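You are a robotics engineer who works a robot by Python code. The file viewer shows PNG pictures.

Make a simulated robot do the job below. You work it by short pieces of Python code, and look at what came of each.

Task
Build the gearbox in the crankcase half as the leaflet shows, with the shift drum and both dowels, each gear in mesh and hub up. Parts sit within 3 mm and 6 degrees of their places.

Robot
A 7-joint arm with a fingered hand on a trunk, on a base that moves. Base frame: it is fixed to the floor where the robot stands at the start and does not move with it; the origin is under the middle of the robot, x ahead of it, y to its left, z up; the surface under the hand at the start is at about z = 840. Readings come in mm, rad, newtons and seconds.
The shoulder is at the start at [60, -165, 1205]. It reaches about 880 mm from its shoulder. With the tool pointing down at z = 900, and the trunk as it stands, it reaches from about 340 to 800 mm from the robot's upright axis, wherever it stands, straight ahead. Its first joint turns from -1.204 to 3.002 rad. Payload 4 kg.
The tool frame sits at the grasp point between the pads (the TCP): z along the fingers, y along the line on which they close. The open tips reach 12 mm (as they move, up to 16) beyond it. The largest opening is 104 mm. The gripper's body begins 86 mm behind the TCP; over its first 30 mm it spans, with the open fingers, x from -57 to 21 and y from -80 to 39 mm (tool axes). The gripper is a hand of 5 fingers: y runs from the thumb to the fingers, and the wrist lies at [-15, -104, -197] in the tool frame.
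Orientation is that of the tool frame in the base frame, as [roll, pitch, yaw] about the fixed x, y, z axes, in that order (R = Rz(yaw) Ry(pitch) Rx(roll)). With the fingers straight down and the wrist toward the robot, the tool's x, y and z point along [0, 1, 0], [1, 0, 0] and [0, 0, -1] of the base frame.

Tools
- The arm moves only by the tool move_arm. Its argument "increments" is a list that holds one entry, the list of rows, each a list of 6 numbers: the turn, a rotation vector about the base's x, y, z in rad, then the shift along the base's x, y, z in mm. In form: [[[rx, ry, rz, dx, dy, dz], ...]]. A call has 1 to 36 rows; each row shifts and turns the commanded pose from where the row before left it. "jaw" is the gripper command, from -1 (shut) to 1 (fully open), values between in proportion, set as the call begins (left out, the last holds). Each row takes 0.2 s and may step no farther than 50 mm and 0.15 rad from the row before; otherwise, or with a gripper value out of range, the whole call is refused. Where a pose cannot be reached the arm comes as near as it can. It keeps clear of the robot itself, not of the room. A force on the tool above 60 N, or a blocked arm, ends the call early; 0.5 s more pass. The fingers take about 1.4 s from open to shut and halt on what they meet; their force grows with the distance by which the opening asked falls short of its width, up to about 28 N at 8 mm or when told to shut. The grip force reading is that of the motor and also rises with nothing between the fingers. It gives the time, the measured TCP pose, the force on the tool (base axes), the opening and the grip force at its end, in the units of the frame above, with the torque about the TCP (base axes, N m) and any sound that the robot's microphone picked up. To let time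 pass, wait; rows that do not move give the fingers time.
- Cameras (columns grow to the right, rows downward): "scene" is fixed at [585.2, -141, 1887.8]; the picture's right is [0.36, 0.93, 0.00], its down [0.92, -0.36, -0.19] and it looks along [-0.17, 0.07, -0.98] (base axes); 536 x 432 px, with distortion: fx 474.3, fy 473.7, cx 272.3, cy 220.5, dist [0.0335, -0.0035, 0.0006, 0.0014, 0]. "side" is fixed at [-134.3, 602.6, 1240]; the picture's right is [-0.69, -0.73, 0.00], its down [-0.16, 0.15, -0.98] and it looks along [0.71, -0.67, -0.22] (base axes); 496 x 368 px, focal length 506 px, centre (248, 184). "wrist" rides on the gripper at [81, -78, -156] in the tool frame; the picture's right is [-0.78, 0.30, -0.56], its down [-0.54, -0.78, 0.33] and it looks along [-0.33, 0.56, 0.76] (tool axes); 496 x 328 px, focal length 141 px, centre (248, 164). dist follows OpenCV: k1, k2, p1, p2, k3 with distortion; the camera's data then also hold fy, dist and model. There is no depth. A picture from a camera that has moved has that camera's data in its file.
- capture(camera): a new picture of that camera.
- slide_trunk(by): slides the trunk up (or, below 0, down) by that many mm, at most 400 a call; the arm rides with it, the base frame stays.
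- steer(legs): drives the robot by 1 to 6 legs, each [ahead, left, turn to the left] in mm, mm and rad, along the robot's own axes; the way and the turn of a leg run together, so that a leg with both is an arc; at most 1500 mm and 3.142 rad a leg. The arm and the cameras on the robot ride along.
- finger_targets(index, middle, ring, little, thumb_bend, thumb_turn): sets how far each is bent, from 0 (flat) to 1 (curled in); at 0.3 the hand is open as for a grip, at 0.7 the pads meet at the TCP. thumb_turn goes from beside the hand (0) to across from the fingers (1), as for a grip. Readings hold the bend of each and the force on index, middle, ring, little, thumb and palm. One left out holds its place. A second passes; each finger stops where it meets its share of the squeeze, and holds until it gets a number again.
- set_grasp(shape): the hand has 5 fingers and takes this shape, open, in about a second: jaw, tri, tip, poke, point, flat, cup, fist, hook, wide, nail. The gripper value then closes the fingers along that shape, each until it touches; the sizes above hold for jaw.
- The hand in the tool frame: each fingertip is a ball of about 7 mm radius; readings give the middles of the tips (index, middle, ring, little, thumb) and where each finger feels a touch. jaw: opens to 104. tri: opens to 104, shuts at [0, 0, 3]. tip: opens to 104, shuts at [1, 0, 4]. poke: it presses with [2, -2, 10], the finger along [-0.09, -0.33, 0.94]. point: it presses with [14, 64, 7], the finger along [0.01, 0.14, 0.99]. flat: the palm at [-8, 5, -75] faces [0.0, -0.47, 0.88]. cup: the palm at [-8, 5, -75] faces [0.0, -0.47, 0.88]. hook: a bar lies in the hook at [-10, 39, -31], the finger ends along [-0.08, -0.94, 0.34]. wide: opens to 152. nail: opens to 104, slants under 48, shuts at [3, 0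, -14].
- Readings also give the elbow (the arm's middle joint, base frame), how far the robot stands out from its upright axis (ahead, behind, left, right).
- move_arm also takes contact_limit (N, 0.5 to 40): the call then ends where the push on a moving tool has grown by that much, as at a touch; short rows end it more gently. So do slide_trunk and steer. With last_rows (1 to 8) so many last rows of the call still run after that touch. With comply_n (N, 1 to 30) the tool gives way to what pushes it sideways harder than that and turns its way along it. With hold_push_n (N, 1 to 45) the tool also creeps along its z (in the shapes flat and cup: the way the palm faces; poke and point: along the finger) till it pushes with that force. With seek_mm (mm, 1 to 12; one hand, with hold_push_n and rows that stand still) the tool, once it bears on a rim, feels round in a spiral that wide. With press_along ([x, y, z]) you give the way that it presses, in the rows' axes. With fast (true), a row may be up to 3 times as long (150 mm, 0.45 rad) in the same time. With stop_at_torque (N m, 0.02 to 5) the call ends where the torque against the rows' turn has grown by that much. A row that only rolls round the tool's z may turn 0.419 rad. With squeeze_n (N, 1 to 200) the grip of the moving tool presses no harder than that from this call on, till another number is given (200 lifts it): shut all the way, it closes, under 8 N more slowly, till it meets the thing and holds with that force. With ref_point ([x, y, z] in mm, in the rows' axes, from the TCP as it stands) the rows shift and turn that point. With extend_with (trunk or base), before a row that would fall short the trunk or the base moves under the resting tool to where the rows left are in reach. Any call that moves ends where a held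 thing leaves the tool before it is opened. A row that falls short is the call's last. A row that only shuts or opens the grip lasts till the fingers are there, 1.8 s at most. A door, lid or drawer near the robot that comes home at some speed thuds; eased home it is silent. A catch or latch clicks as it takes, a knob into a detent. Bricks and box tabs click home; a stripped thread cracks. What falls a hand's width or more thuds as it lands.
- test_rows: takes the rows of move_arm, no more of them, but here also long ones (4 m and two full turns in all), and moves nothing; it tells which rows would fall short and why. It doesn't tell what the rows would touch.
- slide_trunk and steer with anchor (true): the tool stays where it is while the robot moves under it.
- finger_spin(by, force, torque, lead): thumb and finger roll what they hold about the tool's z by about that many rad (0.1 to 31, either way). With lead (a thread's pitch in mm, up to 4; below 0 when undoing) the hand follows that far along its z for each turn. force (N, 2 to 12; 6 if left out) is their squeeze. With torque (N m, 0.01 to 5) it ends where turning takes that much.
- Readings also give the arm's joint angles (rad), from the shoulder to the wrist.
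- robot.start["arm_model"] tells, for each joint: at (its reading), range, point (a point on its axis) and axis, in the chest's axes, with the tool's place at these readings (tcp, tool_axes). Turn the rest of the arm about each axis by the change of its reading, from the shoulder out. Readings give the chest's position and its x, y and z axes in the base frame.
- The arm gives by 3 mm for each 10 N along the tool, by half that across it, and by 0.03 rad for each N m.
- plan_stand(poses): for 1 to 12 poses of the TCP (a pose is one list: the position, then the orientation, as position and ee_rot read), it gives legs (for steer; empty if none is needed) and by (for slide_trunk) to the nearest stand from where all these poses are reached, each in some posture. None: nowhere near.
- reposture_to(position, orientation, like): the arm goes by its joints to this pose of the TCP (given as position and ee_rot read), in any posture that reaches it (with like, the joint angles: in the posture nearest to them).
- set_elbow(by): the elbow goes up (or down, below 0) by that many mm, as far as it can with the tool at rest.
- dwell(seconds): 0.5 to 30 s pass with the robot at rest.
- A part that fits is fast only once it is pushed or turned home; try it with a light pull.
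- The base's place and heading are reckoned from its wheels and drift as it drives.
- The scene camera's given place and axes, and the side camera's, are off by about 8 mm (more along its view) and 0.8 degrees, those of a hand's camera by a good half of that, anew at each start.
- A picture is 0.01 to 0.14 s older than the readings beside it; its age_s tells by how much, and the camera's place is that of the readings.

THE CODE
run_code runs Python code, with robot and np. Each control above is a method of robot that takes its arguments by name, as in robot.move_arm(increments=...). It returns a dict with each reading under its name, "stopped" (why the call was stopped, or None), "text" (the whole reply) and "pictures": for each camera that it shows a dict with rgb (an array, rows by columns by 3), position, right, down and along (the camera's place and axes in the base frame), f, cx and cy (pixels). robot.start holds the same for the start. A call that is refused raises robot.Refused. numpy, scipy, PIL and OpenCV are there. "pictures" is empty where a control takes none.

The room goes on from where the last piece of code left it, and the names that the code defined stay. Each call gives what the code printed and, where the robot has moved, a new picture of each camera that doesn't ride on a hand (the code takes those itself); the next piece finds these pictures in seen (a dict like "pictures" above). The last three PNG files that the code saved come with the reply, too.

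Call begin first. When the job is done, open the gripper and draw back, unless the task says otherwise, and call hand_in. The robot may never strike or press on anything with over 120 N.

Request:
begin()

```text
The code runs in /workdir/runs/start0.
time: 0.0
position: [360.7, 126.5, 1197.3]
ee_rot: [-3.14, -0.001, 1.572]
ft_force: [0.0, 0.2, -0.1]
ft_torque: [0.02, 0.01, 0.01]
grip_width: 103.7
gripper_force: 0.0
shape: jaw
bend: [0.3, 0.3, 0.3, 0.3, 0.3, 0.97]
finger forces: [0.0, 0.0, 0.0, 0.0, 0.0, 0.0]
fingertips: [[6.1, 57.8, 2.2], [-11.1, 58.5, 4.1], [-27.9, 58.9, -0.2], [-42.9, 57.0, -18.8], [0.6, -59.3, 2.3]]
joint angles: [2.021, 0.122, -1.295, 2.011, -1.646, 1.878, -1.292]
elbow: [364.2, -188.9, 1357.3]
trunk travel left (down, up): [-700.0, 210.0]
robot x, y, heading: [1.5, -0.4, -0.003]
stands out: [444.0, 240.0, 240.0, 259.0]
chest position: [2.8, -0.8, 1205.2]
chest axes: [[1.0, 0.0, -0.0023], [0.0, 1.0, 0.0008], [0.0023, -0.0008, 1.0]]
at 0 s; pictures: scene, side
```

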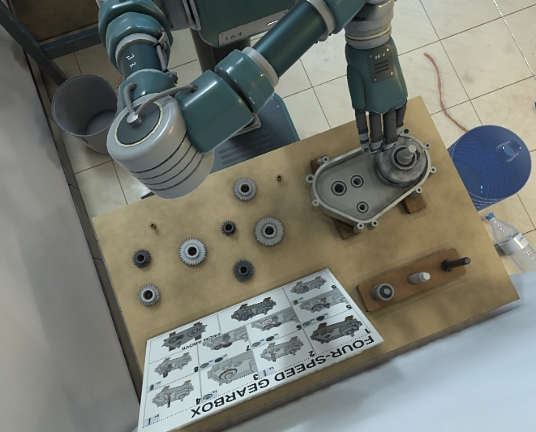

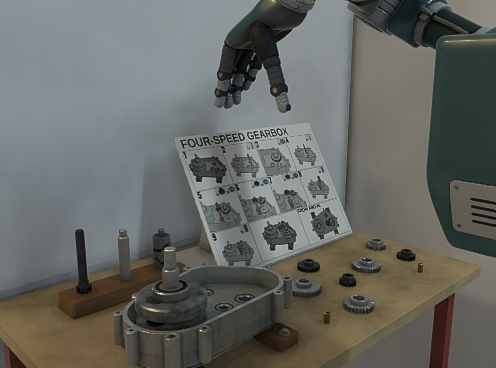

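```python
from PIL import Image
import cv2, json
print(robot.start.keys())
print(robot.start['arm_model'])
for k,p in robot.start['pictures'].items():
    print(k,{a:b for a,b in p.items() if a!='rgb'})
def save(img,name,s=2,box=None):
    if isinstance(img,dict): img=img['rgb']
    im=Image.fromarray(np.asarray(img).astype(np.uint8))
    if box: im=im.crop(box)
    im=im.resize((int(im.width*s),int(im.height*s)),Image.LANCZOS)
    im.save(name)
r=robot.capture(camera='wrist')
print(r['text'])
w=r['pictures']['wrist']
print({a:b for a,b in w.items() if a!='rgb'})
save(w,'w.png',2.5)
save(robot.start['pictures']['scene'],'s.png',2.5)
save(robot.start['pictures']['side'],'d.png',2.5)
```

```text
dict_keys(['stopped', 'text', 'time', 'position', 'ee_rot', 'ft_force', 'ft_torque', 'grip_width', 'gripper_force', 'shape', 'bend', 'finger forces', 'fingertips', 'joint angles', 'elbow', 'trunk travel left (down, up)', 'robot x, y, heading', 'stands out', 'chest position', 'chest axes', 'pictures', 'arm_model'])
{'at': [2.02179, 0.12252, -1.29486, 2.01079, -1.64497, 1.8785, -1.29189], 'range': [[-1.15192, 2.96706], [-0.40143, 2.56563], [-2.56563, 2.56563], [0.03491, 2.51327], [-2.86234, 2.86234], [-2.00713, 2.00713], [-3.00197, 3.00197]], 'point': [[57.3, -94.0, 0.1], [57.3, -164.0, 0.2], [148.3, -176.4, 44.5], [360.4, -186.3, 153.9], [336.2, -86.6, 172.7], [250.8, 112.8, 190.6], [284.1, 112.8, 146.8]], 'axis': [[0.0, -1.0, 0.0008], [0.4379, -0.0007, -0.899], [0.8923, -0.1218, 0.4347], [-0.4512, -0.2697, 0.8507], [-0.3924, 0.9161, 0.0823], [-0.7658, -0.2759, -0.5809], [0.6043, -0.0001, -0.7967]], 'slides': [False, False, False, False, False, False, False], 'tcp': [355.9, 127.7, -6.3], 'tool_axes': [[-0.0005, 1.0, -0.0005], [1.0, 0.0005, 0.0032], [0.0032, -0.0005, -1.0]]}
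scene {'position': array([ 585.2, -141. , 1887.8]), 'right': array([0.3637, 0.9315, 0.    ]), 'down': array([ 0.9152, -0.3573, -0.1861]), 'along': array([-0.1734,  0.0677, -0.9825]), 'f': 474.3, 'cx': 272.3, 'cy': 220.5, 'fy': 473.7, 'dist': array([ 0.0335, -0.0035,  0.0006,  0.0014,  0.    ]), 'model': 'radial', 'age_s': 0.104}
wrist {'position': array([ 284.1,  208.5, 1356.1]), 'right': array([ 0.2967, -0.7752,  0.5576]), 'down': array([-0.7765, -0.5358, -0.3315]), 'along': array([ 0.5558, -0.3346, -0.761 ]), 'f': 140.6, 'cx': 248.0, 'cy': 164.0, 'age_s': 0.093}
side {'position': array([-134.3,  602.6, 1240. ]), 'right': array([-0.6877, -0.726 ,  0.    ]), 'down': array([-0.1569,  0.1486, -0.9764]), 'along': array([ 0.7089, -0.6714, -0.2162]), 'f': 505.5, 'cx': 248.0, 'cy': 184.0, 'age_s': 0.088}
taken
{'position': array([ 284.1,  208.5, 1356.1]), 'right': array([ 0.2967, -0.7752,  0.5576]), 'down': array([-0.7765, -0.5358, -0.3315]), 'along': array([ 0.5558, -0.3346, -0.761 ]), 'f': 140.6, 'cx': 248.0, 'cy': 164.0, 'age_s': 0.093}
at 0 s; pictures: w.png, s.png, d.png
```

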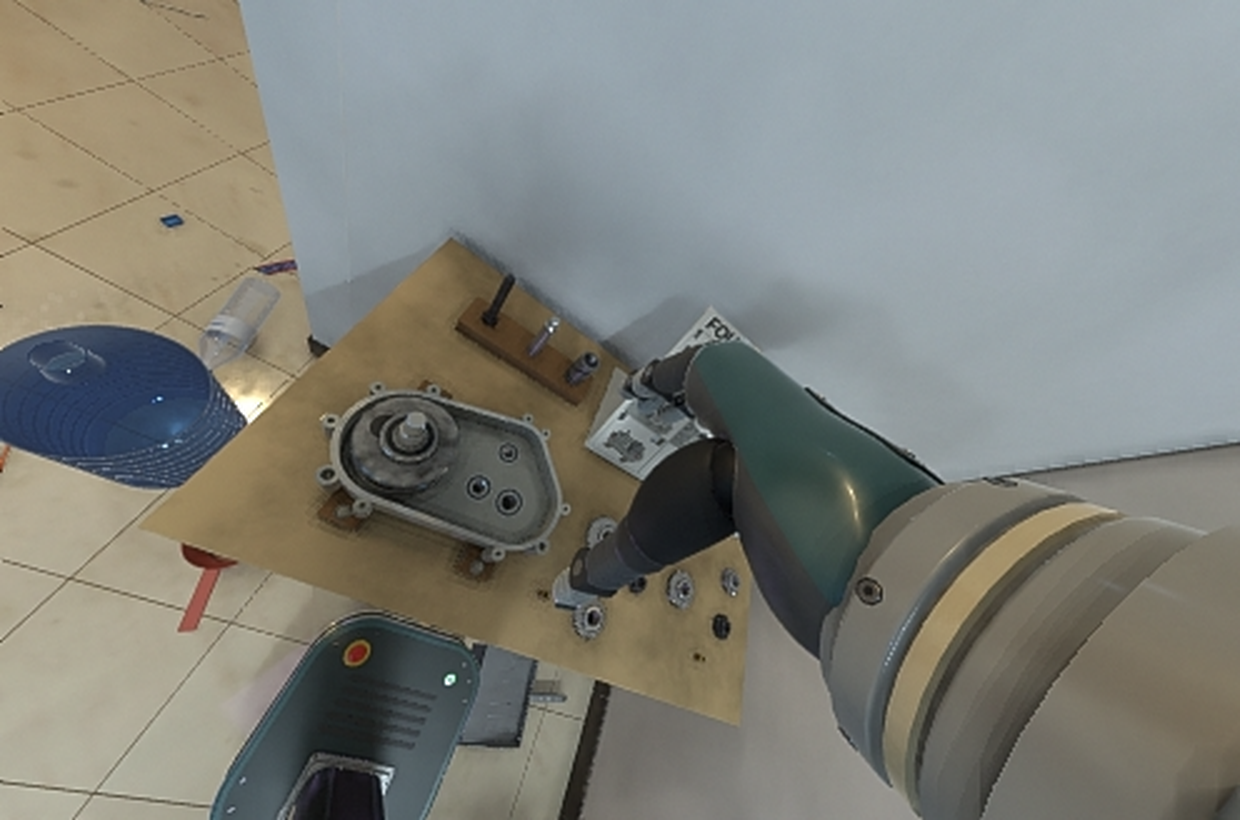

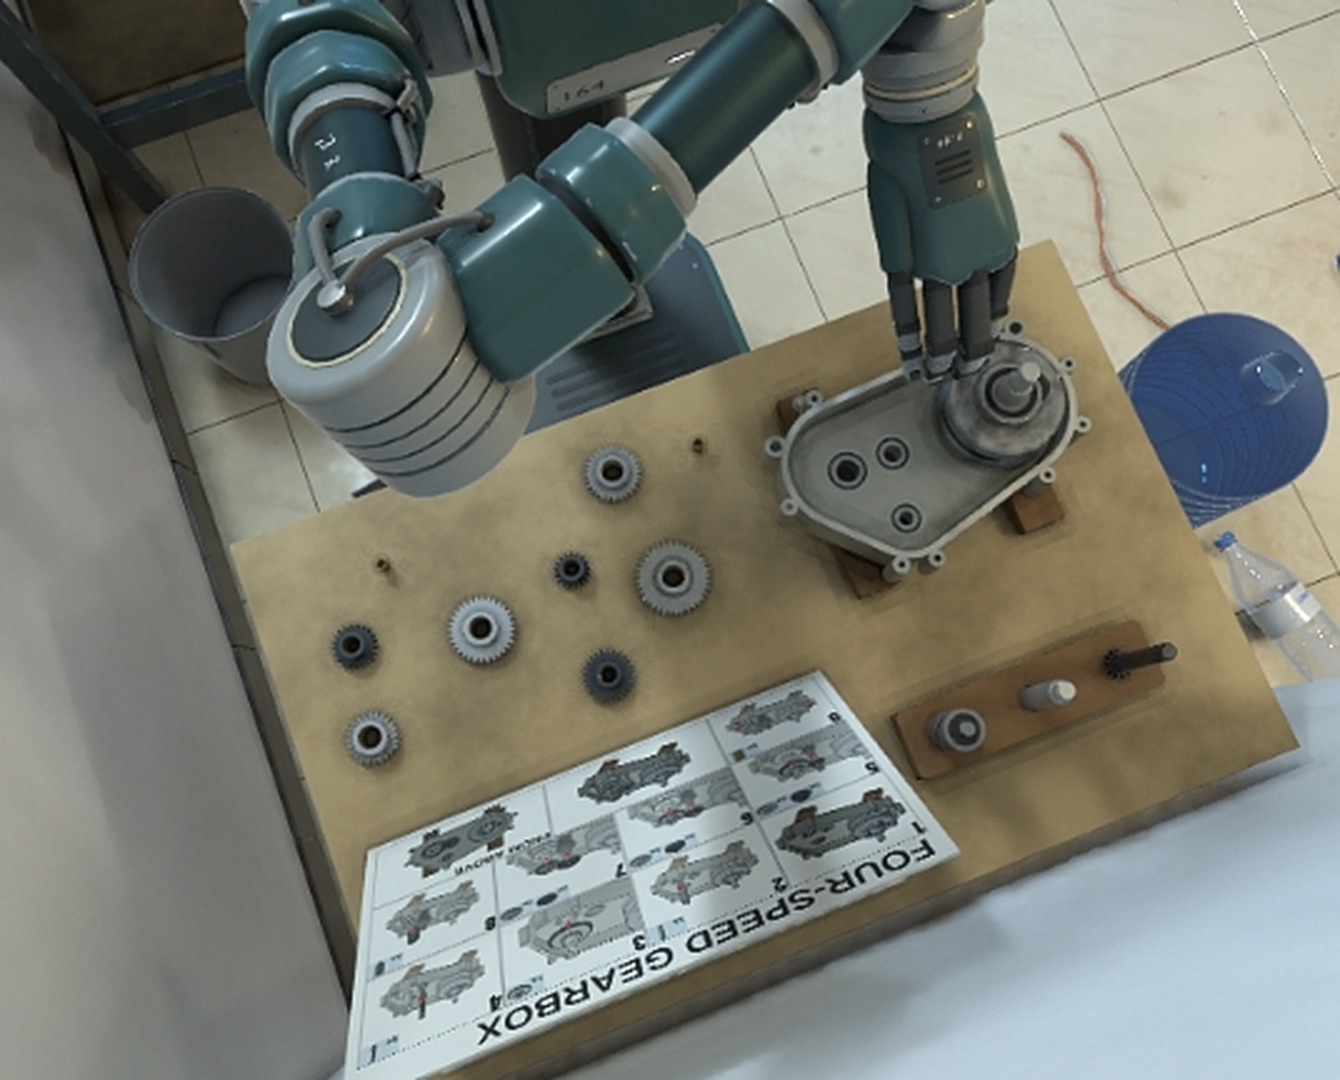

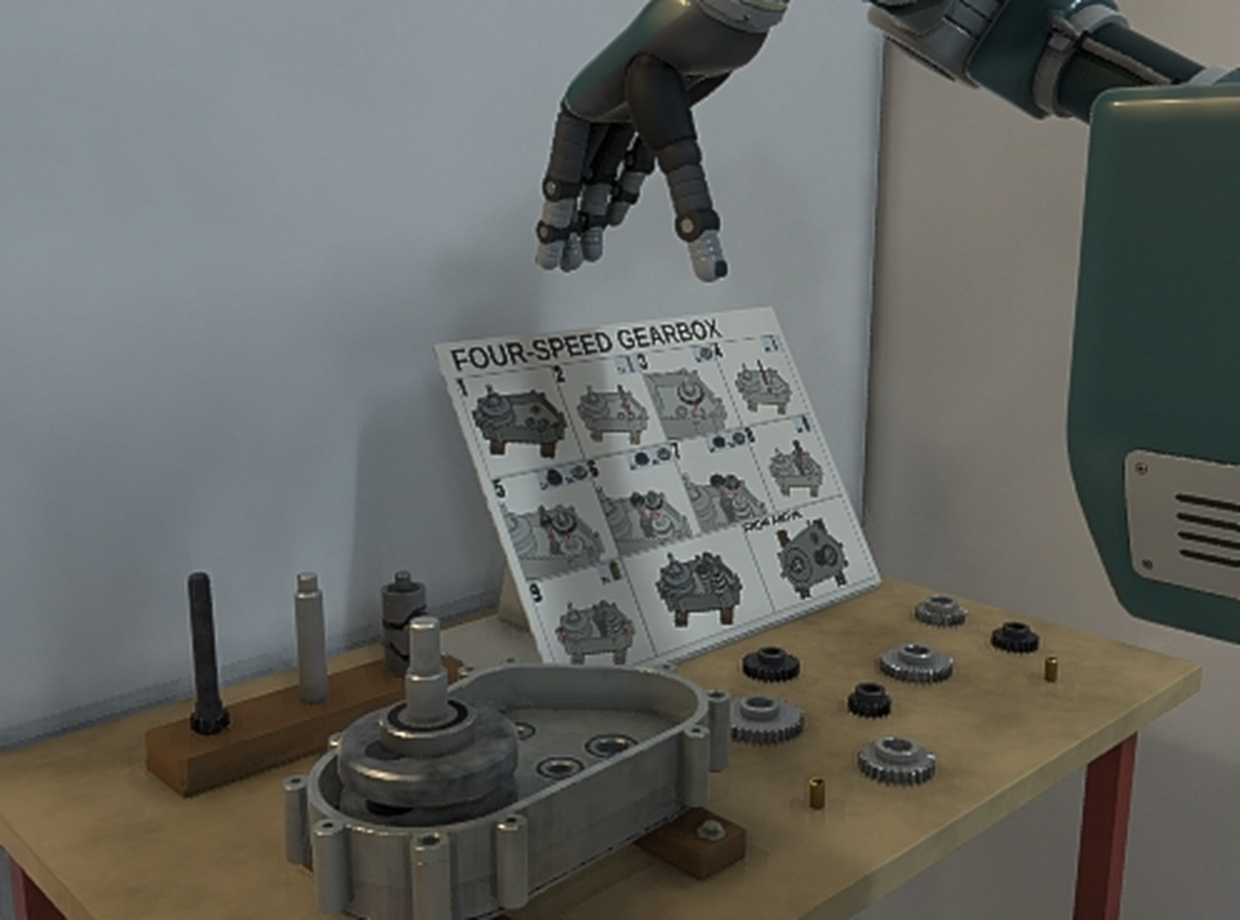

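```python
from scipy.spatial.transform import Rotation as Rot
import time
def ray(p,u,v):
    f=p['f']; fy=p.get('fy',f)
    if 'dist' in p and p['dist'] is not None:
        K=np.array([[f,0,p['cx']],[0,fy,p['cy']],[0,0,1]])
        x,y=cv2.undistortPoints(np.array([[[u,v]]],float),K,np.array(p['dist'],float))[0,0]
    else:
        x,y=(u-p['cx'])/f,(v-p['cy'])/fy
    d=np.array(p['right'])*x+np.array(p['down'])*y+np.array(p['along'])
    return np.array(p['position'],float),d/np.linalg.norm(d)
def onz(p,u,v,z):
    o,d=ray(p,u,v); return o+d*(z-o[2])/d[2]
def proj(p,X):
    X=np.atleast_2d(np.array(X,float))-np.array(p['position'])
    x=X@np.array(p['right']);y=X@np.array(p['down']);z=X@np.array(p['along'])
    x=x/z;y=y/z
    f=p['f']; fy=p.get('fy',f)
    if 'dist' in p and p['dist'] is not None:
        k1,k2,p1,p2,k3=p['dist']; r2=x*x+y*y
        c=1+k1*r2+k2*r2**2+k3*r2**3
        x,y=x*c+2*p1*x*y+p2*(r2+2*x*x), y*c+p1*(r2+2*y*y)+2*p2*x*y
    return np.squeeze(np.stack([x*f+p['cx'],y*fy+p['cy']],-1))
def tri(obs):
    A=np.zeros((3,3));b=np.zeros(3)
    for p,u,v in obs:
        o,d=ray(p,u,v); M=np.eye(3)-np.outer(d,d); A+=M;b+=M@o
    X=np.linalg.solve(A,b)
    res=[np.linalg.norm(np.cross(X-ray(p,u,v)[0],ray(p,u,v)[1])) for p,u,v in obs]
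    return X,np.round(res,1)
np.set_printoptions(precision=1,suppress=True)
S0=robot.start['pictures']['scene'];D0=robot.start['pictures']['side'];W0=w
pts={'dowelA':((698,445),(817,790)),'dowelB':((383,565),(1051,668)),
'g1':((612,470),(897,745)),'g2':((673,577),(760,703)),'g3':((571,569),(869,688)),'g4':((609,675),(771,652)),'g5':((481,628),(917,650)),'g6':((354,646),(1015,627)),'g7':((371,737),(941,600)),
'sh1':((1168,652),(198,575)),'sh2':((1066,690),(307,576)),'drum':((968,729),(403,574)),'crank':((1030,372),(425,622)),
'lTL':((958,854),(434,344)),'lBR':((367,851),(883,580)),'b1':((847,469),(610,745)),'b2':((892,452),(560,767)),
'tabNR':((231,545),(1200,668))}
for k,(a,b) in pts.items():
    X,res=tri([(S0,a[0]/2.5,a[1]/2.5),(D0,b[0]/2.5,b[1]/2.5)])
    print(k,X,res)
for a in [(231,545),(1052,240),(1298,746),(819,670),(367,851)]:
    print(a,onz(S0,a[0]/2.5,a[1]/2.5,840))
save(S0,'s.png',5,(130,260,390,432))
save(D0,'d.png',6,(165,115,365,275))
```

```text
dowelA [322.3 -15.5 853. ] [6.6 6.6]
dowelB [ 322.3 -317.   854.7] [4.2 4.2]
g1 [317.5 -96.9 860.1] [6. 6.]
g2 [427.5 -81.  860.9] [6. 6.]
g3 [ 388.4 -162.4  861.6] [5.6 5.6]
g4 [ 487.1 -164.   862.3] [5.4 5.4]
g5 [ 408.  -254.1  862.6] [4.4 4.4]
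g6 [ 381.9 -362.3  862.5] [3.2 3.2]
g7 [ 461.8 -372.3  864.9] [3.7 3.7]
sh1 [637.  246.8 980.8] [8.9 8.9]
sh2 [636.5 167.5 963.4] [8.4 8.4]
drum [637.3  87.6 947.9] [7.5 7.5]
crank [ 400.6  229.9 1006.8] [7.7 7.7]
lTL [ 698.1   10.7 1110. ] [6.9 6.9]
lBR [ 549.4 -407.3  855.7] [3.8 3.8]
b1 [400.   93.8 892.6] [8.3 8.3]
b2 [399.6 136.1 891.9] [8. 8.]
tabNR [ 252.4 -439.9  841.5] [4.2 4.2]
(231, 545) [ 248.1 -442.7  840. ]
(1052, 240) [249.2 364.8 840. ]
(1298, 746) [753.2 364.8 840. ]
(819, 670) [543.9   5.9 840. ]
(367, 851) [ 545.8 -413.8  840. ]
at 0 s; pictures: s.png, d.png
```

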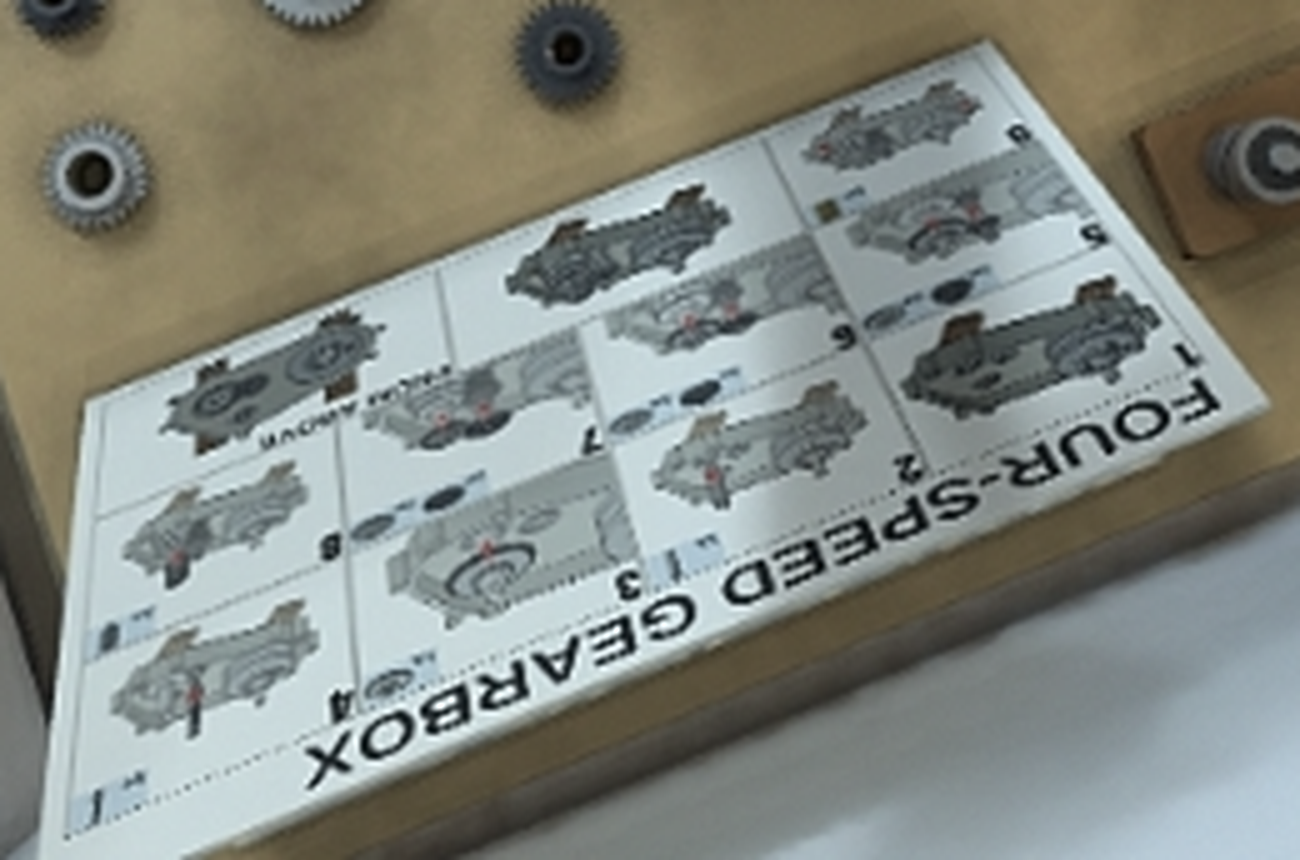

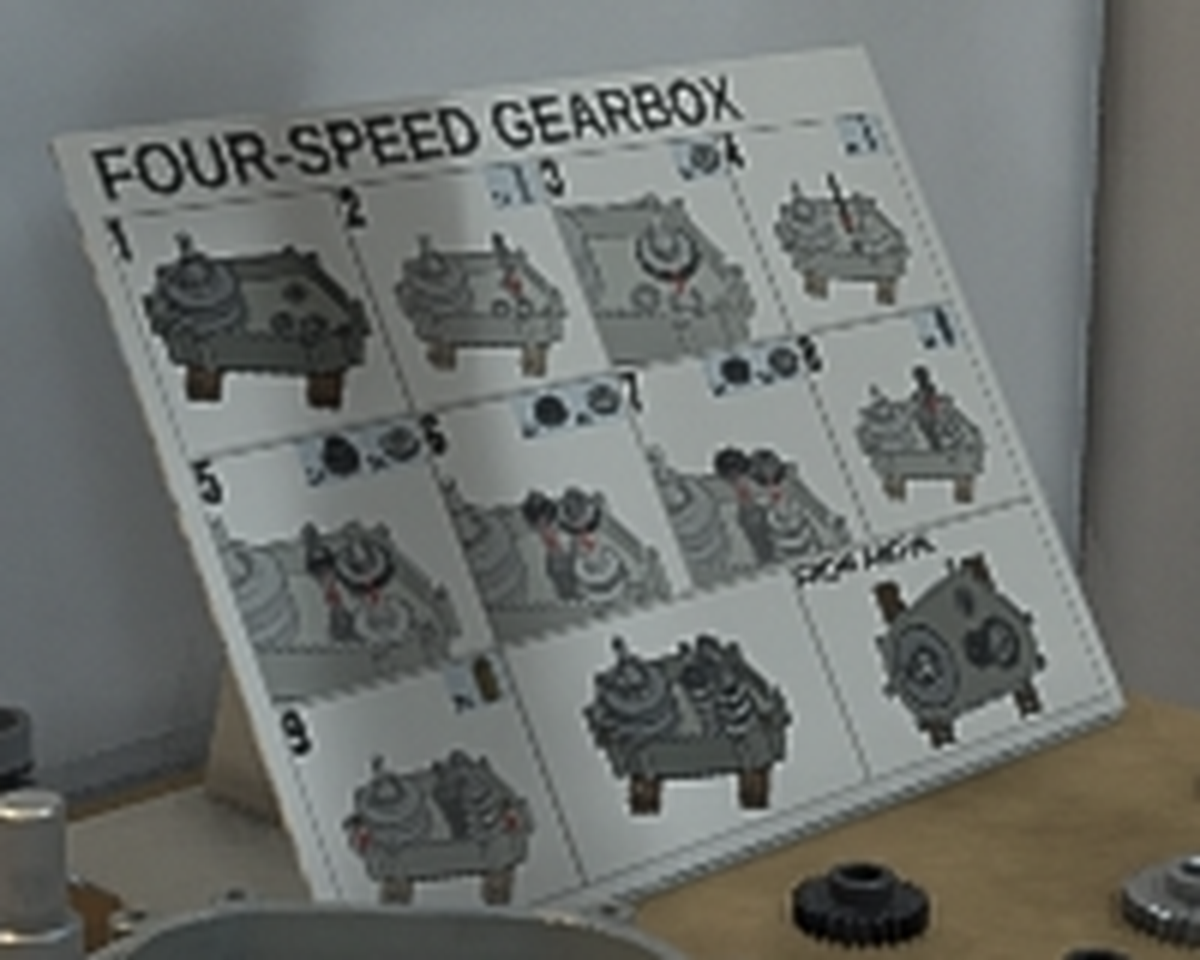

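```python
ST={'r':robot.start}
def upd(r):
    if 'position' in r: ST['r']=r
    return r
def pos(): return np.array(ST['r']['position'],float)
def rot(): return Rot.from_euler('xyz',ST['r']['ee_rot'])
R0=Rot.from_matrix(np.array([[0,1,0],[1,0,0],[0,0,-1.]]).T)
def RY(deg,tilt=None):
    R=Rot.from_euler('z',deg,degrees=True)*R0
    return R
def rows_to(p,R=None,step=40,astep=0.12,p0=None,Rs=None):
    p0=pos() if p0 is None else np.array(p0,float); Rs=rot() if Rs is None else Rs
    d=np.array(p,float)-p0
    rv=np.zeros(3) if R is None else (R*Rs.inv()).as_rotvec()
    n=max(1,int(np.ceil(np.linalg.norm(d)/step)),int(np.ceil(np.linalg.norm(rv)/astep)))
    return [list(map(float,np.r_[rv/n,d/n]))]*n
def brief(r):
    keys=['time','position','ee_rot','ft_force','ft_torque','grip_width','gripper_force','finger forces']
    s=' '.join(f"{k}={r[k]}" for k in keys if k in r)
    print(s, ('STOP:'+str(r['stopped'])) if r.get('stopped') else '')
    for l in r['text'].split('\n'):
        if not any(l.startswith(k) for k in ['time','position','ee_rot','ft_','grip','shape','bend','finger forces','fingertips','joint angles','elbow','trunk travel','robot x','stands out','chest']): print('   >',l)
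def mv(rows,quiet=False,**kw):
    r=None
    for i in range(0,len(rows),36):
        r=upd(robot.move_arm(increments=[rows[i:i+36]],**kw))
        if r.get('stopped'): break
    if not quiet or r.get('stopped'): brief(r)
    return r
def goto(p,R=None,step=40,astep=0.12,**kw):
    return mv(rows_to(p,R,step,astep),**kw)
def test(p,R=None):
    r=robot.test_rows(increments=[rows_to(p,R,step=50,astep=0.15)[:36]]); print(r['text'])
def cap(c='wrist'):
    return robot.capture(camera=c)['pictures'][c]
for yaw in [-45,-60,-90]:
  for p in [(450,-50,1100),(430,-300,1050)]:
    print(yaw,p); test(p,RY(yaw))
```

```text
-45 (450, -50, 1100)
every row is in reach
fingertips at the last pose, as now bent (base frame): [[495.0, -86.0, 1098.0], [483.0, -99.0, 1097.0], [471.0, -111.0, 1101.0], [459.0, -120.0, 1120.0], [408.0, -8.0, 1098.0]]
-45 (430, -300, 1050)
every row is in reach
fingertips at the last pose, as now bent (base frame): [[474.0, -336.0, 1048.0], [463.0, -349.0, 1047.0], [451.0, -361.0, 1051.0], [439.0, -370.0, 1070.0], [387.0, -258.0, 1049.0]]
-60 (450, -50, 1100)
every row is in reach
fingertips at the last pose, as now bent (base frame): [[484.0, -97.0, 1097.0], [470.0, -106.0, 1096.0], [455.0, -115.0, 1100.0], [441.0, -121.0, 1119.0], [420.0, 1.0, 1098.0]]
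-60 (430, -300, 1050)
every row is in reach
fingertips at the last pose, as now bent (base frame): [[463.0, -347.0, 1048.0], [449.0, -356.0, 1047.0], [434.0, -364.0, 1051.0], [420.0, -370.0, 1070.0], [400.0, -248.0, 1049.0]]
-90 (450, -50, 1100)
every row is in reach
fingertips at the last pose, as now bent (base frame): [[455.0, -107.0, 1098.0], [438.0, -108.0, 1097.0], [421.0, -108.0, 1101.0], [406.0, -106.0, 1120.0], [449.0, 10.0, 1099.0]]
-90 (430, -300, 1050)
every row is in reach
fingertips at the last pose, as now bent (base frame): [[435.0, -358.0, 1047.0], [418.0, -359.0, 1046.0], [401.0, -359.0, 1050.0], [386.0, -357.0, 1069.0], [429.0, -241.0, 1048.0]]
at 0 s; pictures: scene, side
```

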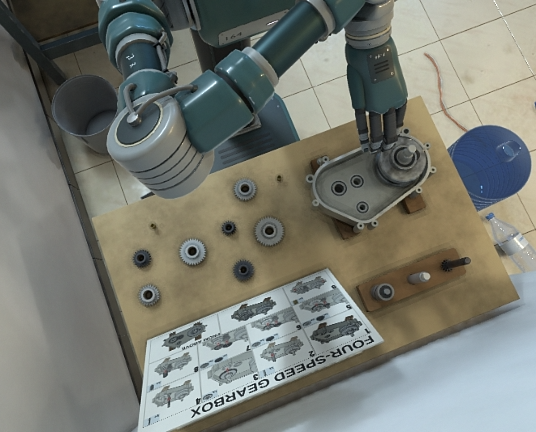

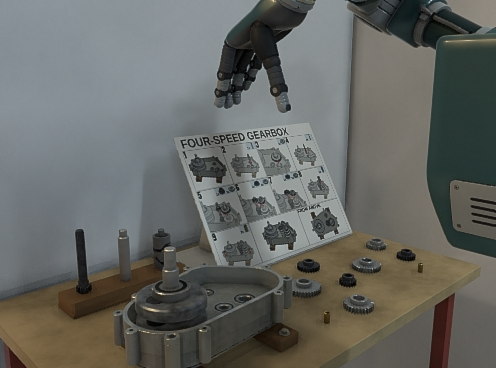

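```python
for a in [(110,230),(170,410),(250,620),(335,850)]:
    print(a,onz(S0,a[0]/2.5,a[1]/2.5,0))
r=goto((420,-50,1120),RY(-60))
print(r['elbow'],r['joint angles'])
w=cap(); save(w,'w.png',2.5)
```

```text
(110, 230) [-616.7 -710.4    0. ]
(170, 410) [-275.9 -709.7    0. ]
(250, 620) [ 105.8 -692.8    0. ]
(335, 850) [ 494.8 -677.8    0. ]
time=3.0 position=[419.6, -50.1, 1119.7] ee_rot=[3.141, -0.004, 0.524] ft_force=[0.1, -0.1, 0.2] ft_torque=[0.03, -0.01, -0.04] grip_width=103.6 gripper_force=0.2 finger forces=[0.0, 0.0, 0.1, 0.1, 0.1, 0.1] 
   > joints allow a turn about the tool's z of: [4.189, -2.094]
[300.3, -264.8, 1422.0] [2.323, 0.353, -1.953, 2.075, -1.332, 1.74, -0.59]
at 3 s; pictures: scene, side, w.png
```

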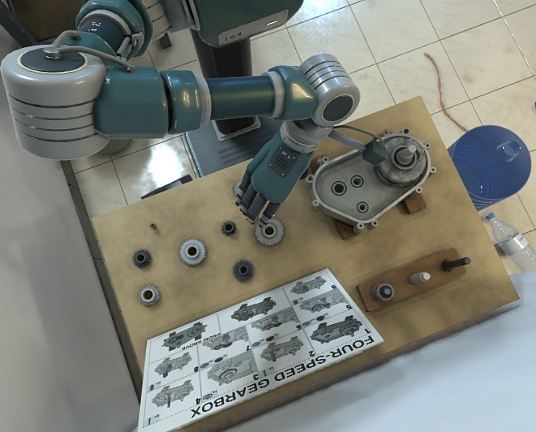

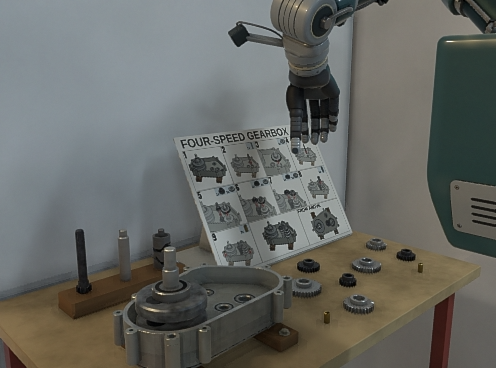

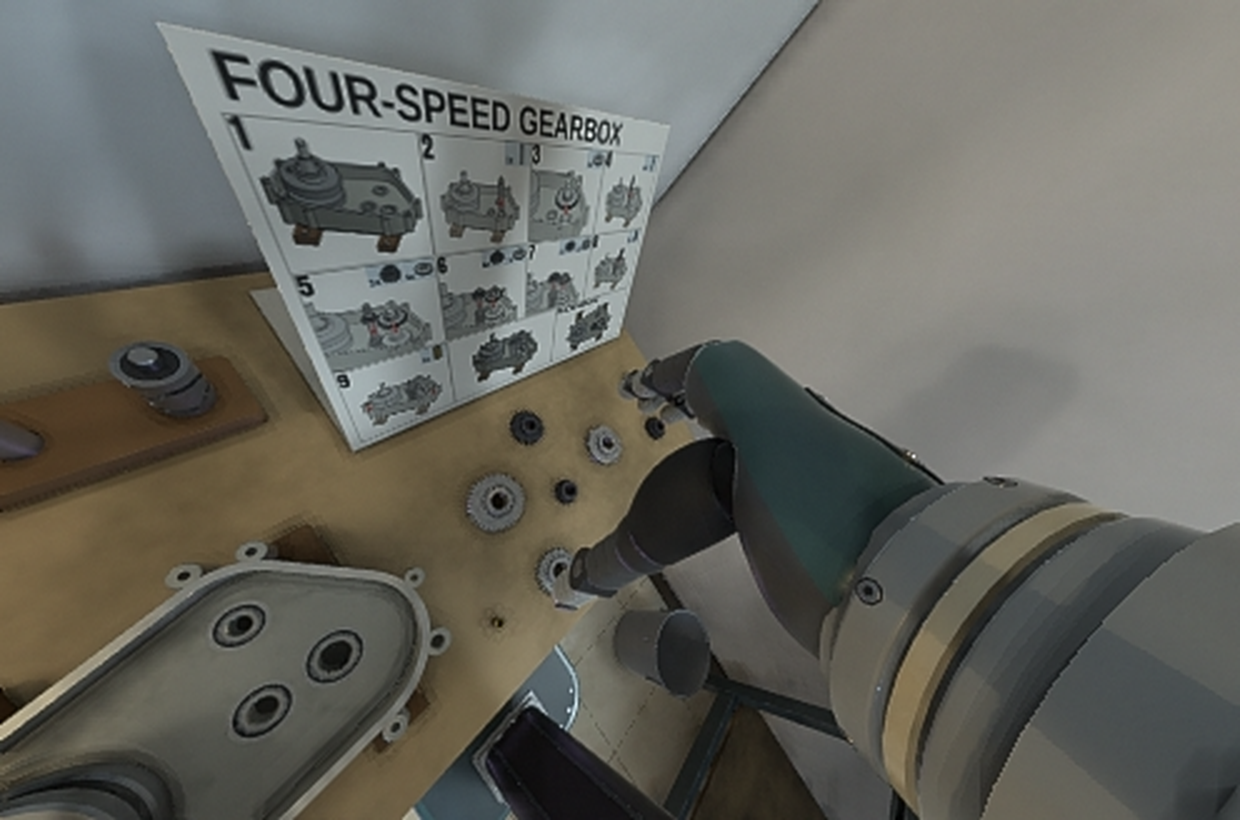

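```python
W1=w
for k,(a,b,c) in {'TL':((160,22),(958,854),(434,344)),'BL':((355,451),(819,670),None),'BR':((620,335),(367,851),(883,580)),'TR':((670,125),None,(772,307))}.items():
    obs=[(W1,a[0]/2.5,a[1]/2.5)]
    if b: obs.append((S0,b[0]/2.5,b[1]/2.5))
    if c: obs.append((D0,c[0]/2.5,c[1]/2.5))
    print(k,*tri(obs))
def rect(p,O,U,V,wmm,hmm,s=3,interp=cv2.INTER_CUBIC):
    O,U,V=map(lambda a:np.array(a,float),(O,U,V))
    a,b=np.meshgrid(np.arange(int(wmm*s))/s,np.arange(int(hmm*s))/s)
    X=O+a[...,None]*U+b[...,None]*V
    uv=proj(p,X.reshape(-1,3)).reshape(a.shape+(2,)).astype(np.float32)
    z=(X-np.array(p['position']))@np.array(p['along'])
    uv[z<1]=-10
    return cv2.remap(np.asarray(p['rgb']).astype(np.uint8),uv[...,0],uv[...,1],interp)
LO=np.array([698,10,1110.]);LU=np.array([0,-1,0.]);LV=np.array([-0.49,0,-0.872])
LP=[]
for p in [(500,-80,1050),(535,-150,1000),(535,-250,1000)]:
    r=goto(p,RY(-60)); print(r['elbow'])
    LP.append(cap())
save(rect(LP[1],LO,LU,LV,420,310,3),'a.png',1)
save(rect(LP[2],LO,LU,LV,420,310,3),'b.png',1)
```

```text
TL [ 696.9   14.5 1108.2] [5.8 9.3 5.7]
BL [548.5  11.9 837.1] [7.3 7.3]
BR [ 552.3 -405.3  851.1] [9.4 8.1 3.7]
TR [ 696.9 -388.7 1110.1] [7.3 7.3]
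time=4.2 position=[501.8, -79.4, 1049.0] ee_rot=[3.138, 0.007, 0.526] ft_force=[-0.2, -0.3, 0.3] ft_torque=[0.02, -0.02, 0.04] grip_width=103.6 gripper_force=0.0 finger forces=[0.0, 0.1, 0.0, 0.0, 0.1, 0.0] 
   > joints allow a turn about the tool's z of: [4.189, -1.92]
[337.9, -273.0, 1373.6]
time=5.4 position=[535.4, -148.7, 1000.0] ee_rot=[-3.137, 0.0, 0.526] ft_force=[-0.2, -0.6, 1.4] ft_torque=[-0.03, 0.01, 0.02] grip_width=103.6 gripper_force=0.0 finger forces=[0.0, 0.0, 0.0, 0.0, 0.0, 0.0] 
   > joints allow a turn about the tool's z of: [4.363, -1.745]
[331.3, -323.7, 1336.5]
time=6.5 position=[533.2, -252.5, 1002.2] ee_rot=[-3.141, -0.006, 0.519] ft_force=[0.2, 0.1, 0.5] ft_torque=[-0.02, 0.0, 0.01] grip_width=103.6 gripper_force=0.1 finger forces=[0.0, 0.1, 0.1, 0.0, 0.1, 0.0] 
   > joints allow a turn about the tool's z of: [4.538, -1.571]
[278.4, -407.8, 1306.1]
at 6 s; pictures: scene, side, a.png, b.png
```

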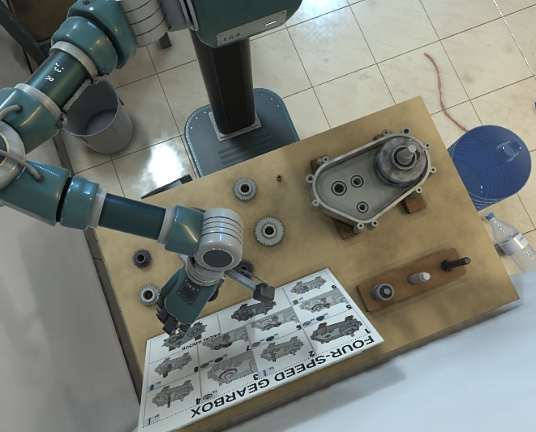

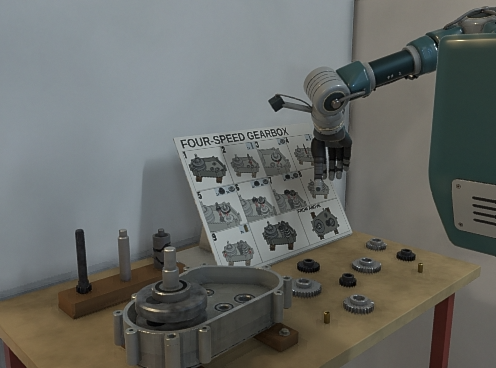

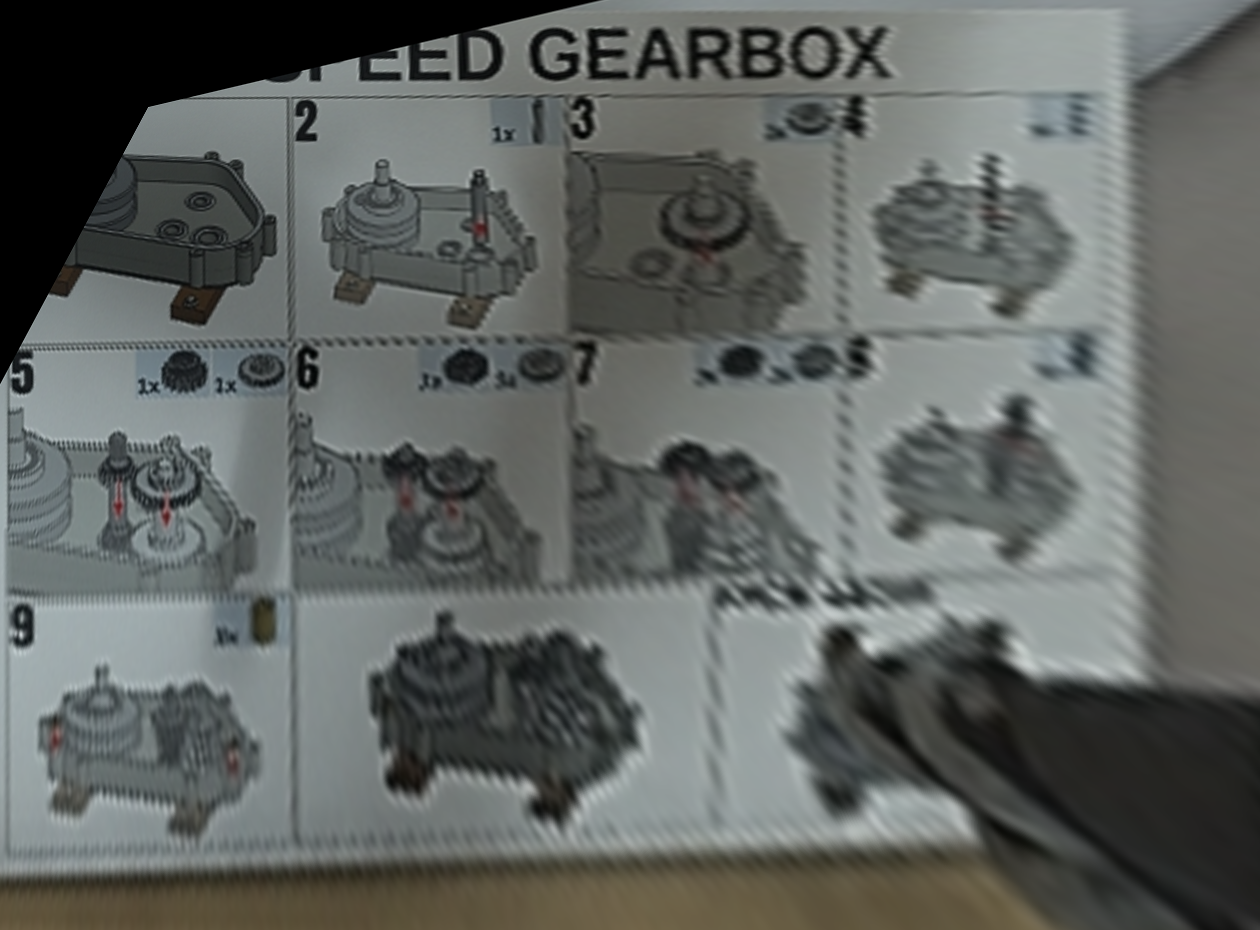

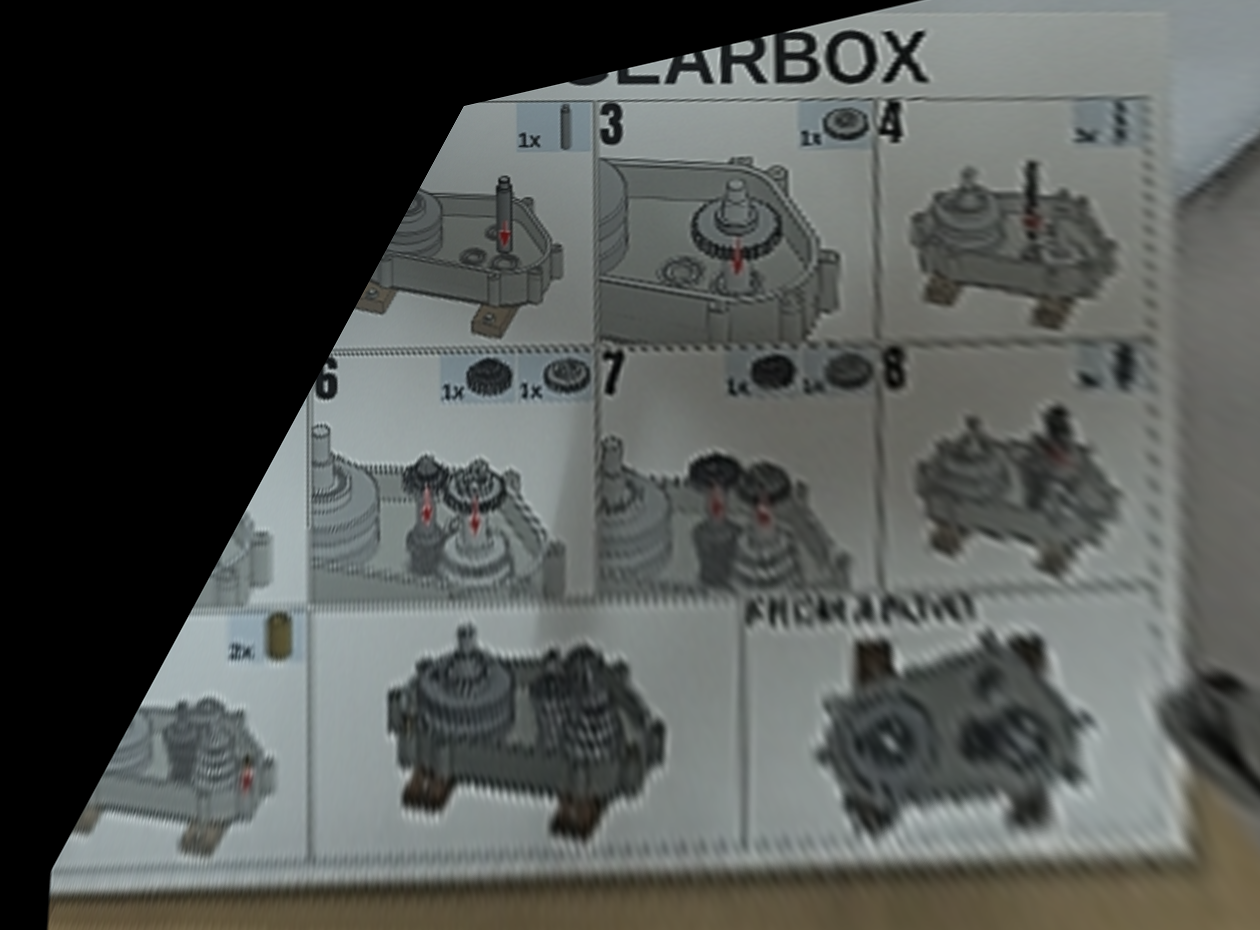

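```python
for p in [(520,-360,990),(480,-350,925),(480,-250,925),(480,-130,925)]:
    r=goto(p,RY(-60)); print(r['elbow'])
    LP.append(cap())
save(rect(LP[3],LO+LU*190,LU,LV,220,310,4),'a.png',1)
save(rect(LP[4],LO+LU*150+LV*100,LU,LV,260,200,5),'b.png',1)
save(rect(LP[6],LO+LV*100,LU,LV,260,200,5),'c.png',1)
```

```text
time=7.7 position=[519.1, -358.6, 989.9] ee_rot=[3.137, 0.002, 0.517] ft_force=[0.5, -0.1, -0.7] ft_torque=[-0.02, 0.0, -0.02] grip_width=103.6 gripper_force=0.0 finger forces=[0.0, 0.1, 0.1, 0.1, 0.0, 0.0] 
   > joints allow a turn about the tool's z of: [4.712, -1.222]
[209.9, -462.7, 1267.2]
time=8.6 position=[481.0, -349.9, 924.9] ee_rot=[-3.139, 0.0, 0.527] ft_force=[-0.5, -0.8, 0.4] ft_torque=[0.0, 0.01, 0.06] grip_width=103.6 gripper_force=0.1 finger forces=[0.0, 0.1, 0.0, 0.0, 0.0, 0.0] 
   > joints allow a turn about the tool's z of: [4.712, -1.222]
[197.7, -476.1, 1236.4]
time=9.7 position=[479.7, -251.1, 924.1] ee_rot=[3.141, 0.0, 0.525] ft_force=[-0.2, 0.4, 0.4] ft_torque=[0.02, 0.01, 0.0] grip_width=103.6 gripper_force=0.1 finger forces=[0.0, 0.1, 0.1, 0.0, 0.0, 0.0] 
   > joints allow a turn about the tool's z of: [4.363, -1.571]
[274.6, -427.9, 1239.6]
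time=11.0 position=[479.4, -127.9, 926.3] ee_rot=[3.139, 0.0, 0.525] ft_force=[0.1, 0.1, 0.4] ft_torque=[0.0, 0.02, -0.03] grip_width=103.6 gripper_force=0.1 finger forces=[0.0, 0.1, 0.0, 0.0, 0.0, 0.1] 
   > joints allow a turn about the tool's z of: [4.189, -1.745]
[350.5, -335.2, 1237.4]
at 11 s; pictures: scene, side, a.png, b.png, c.png
```

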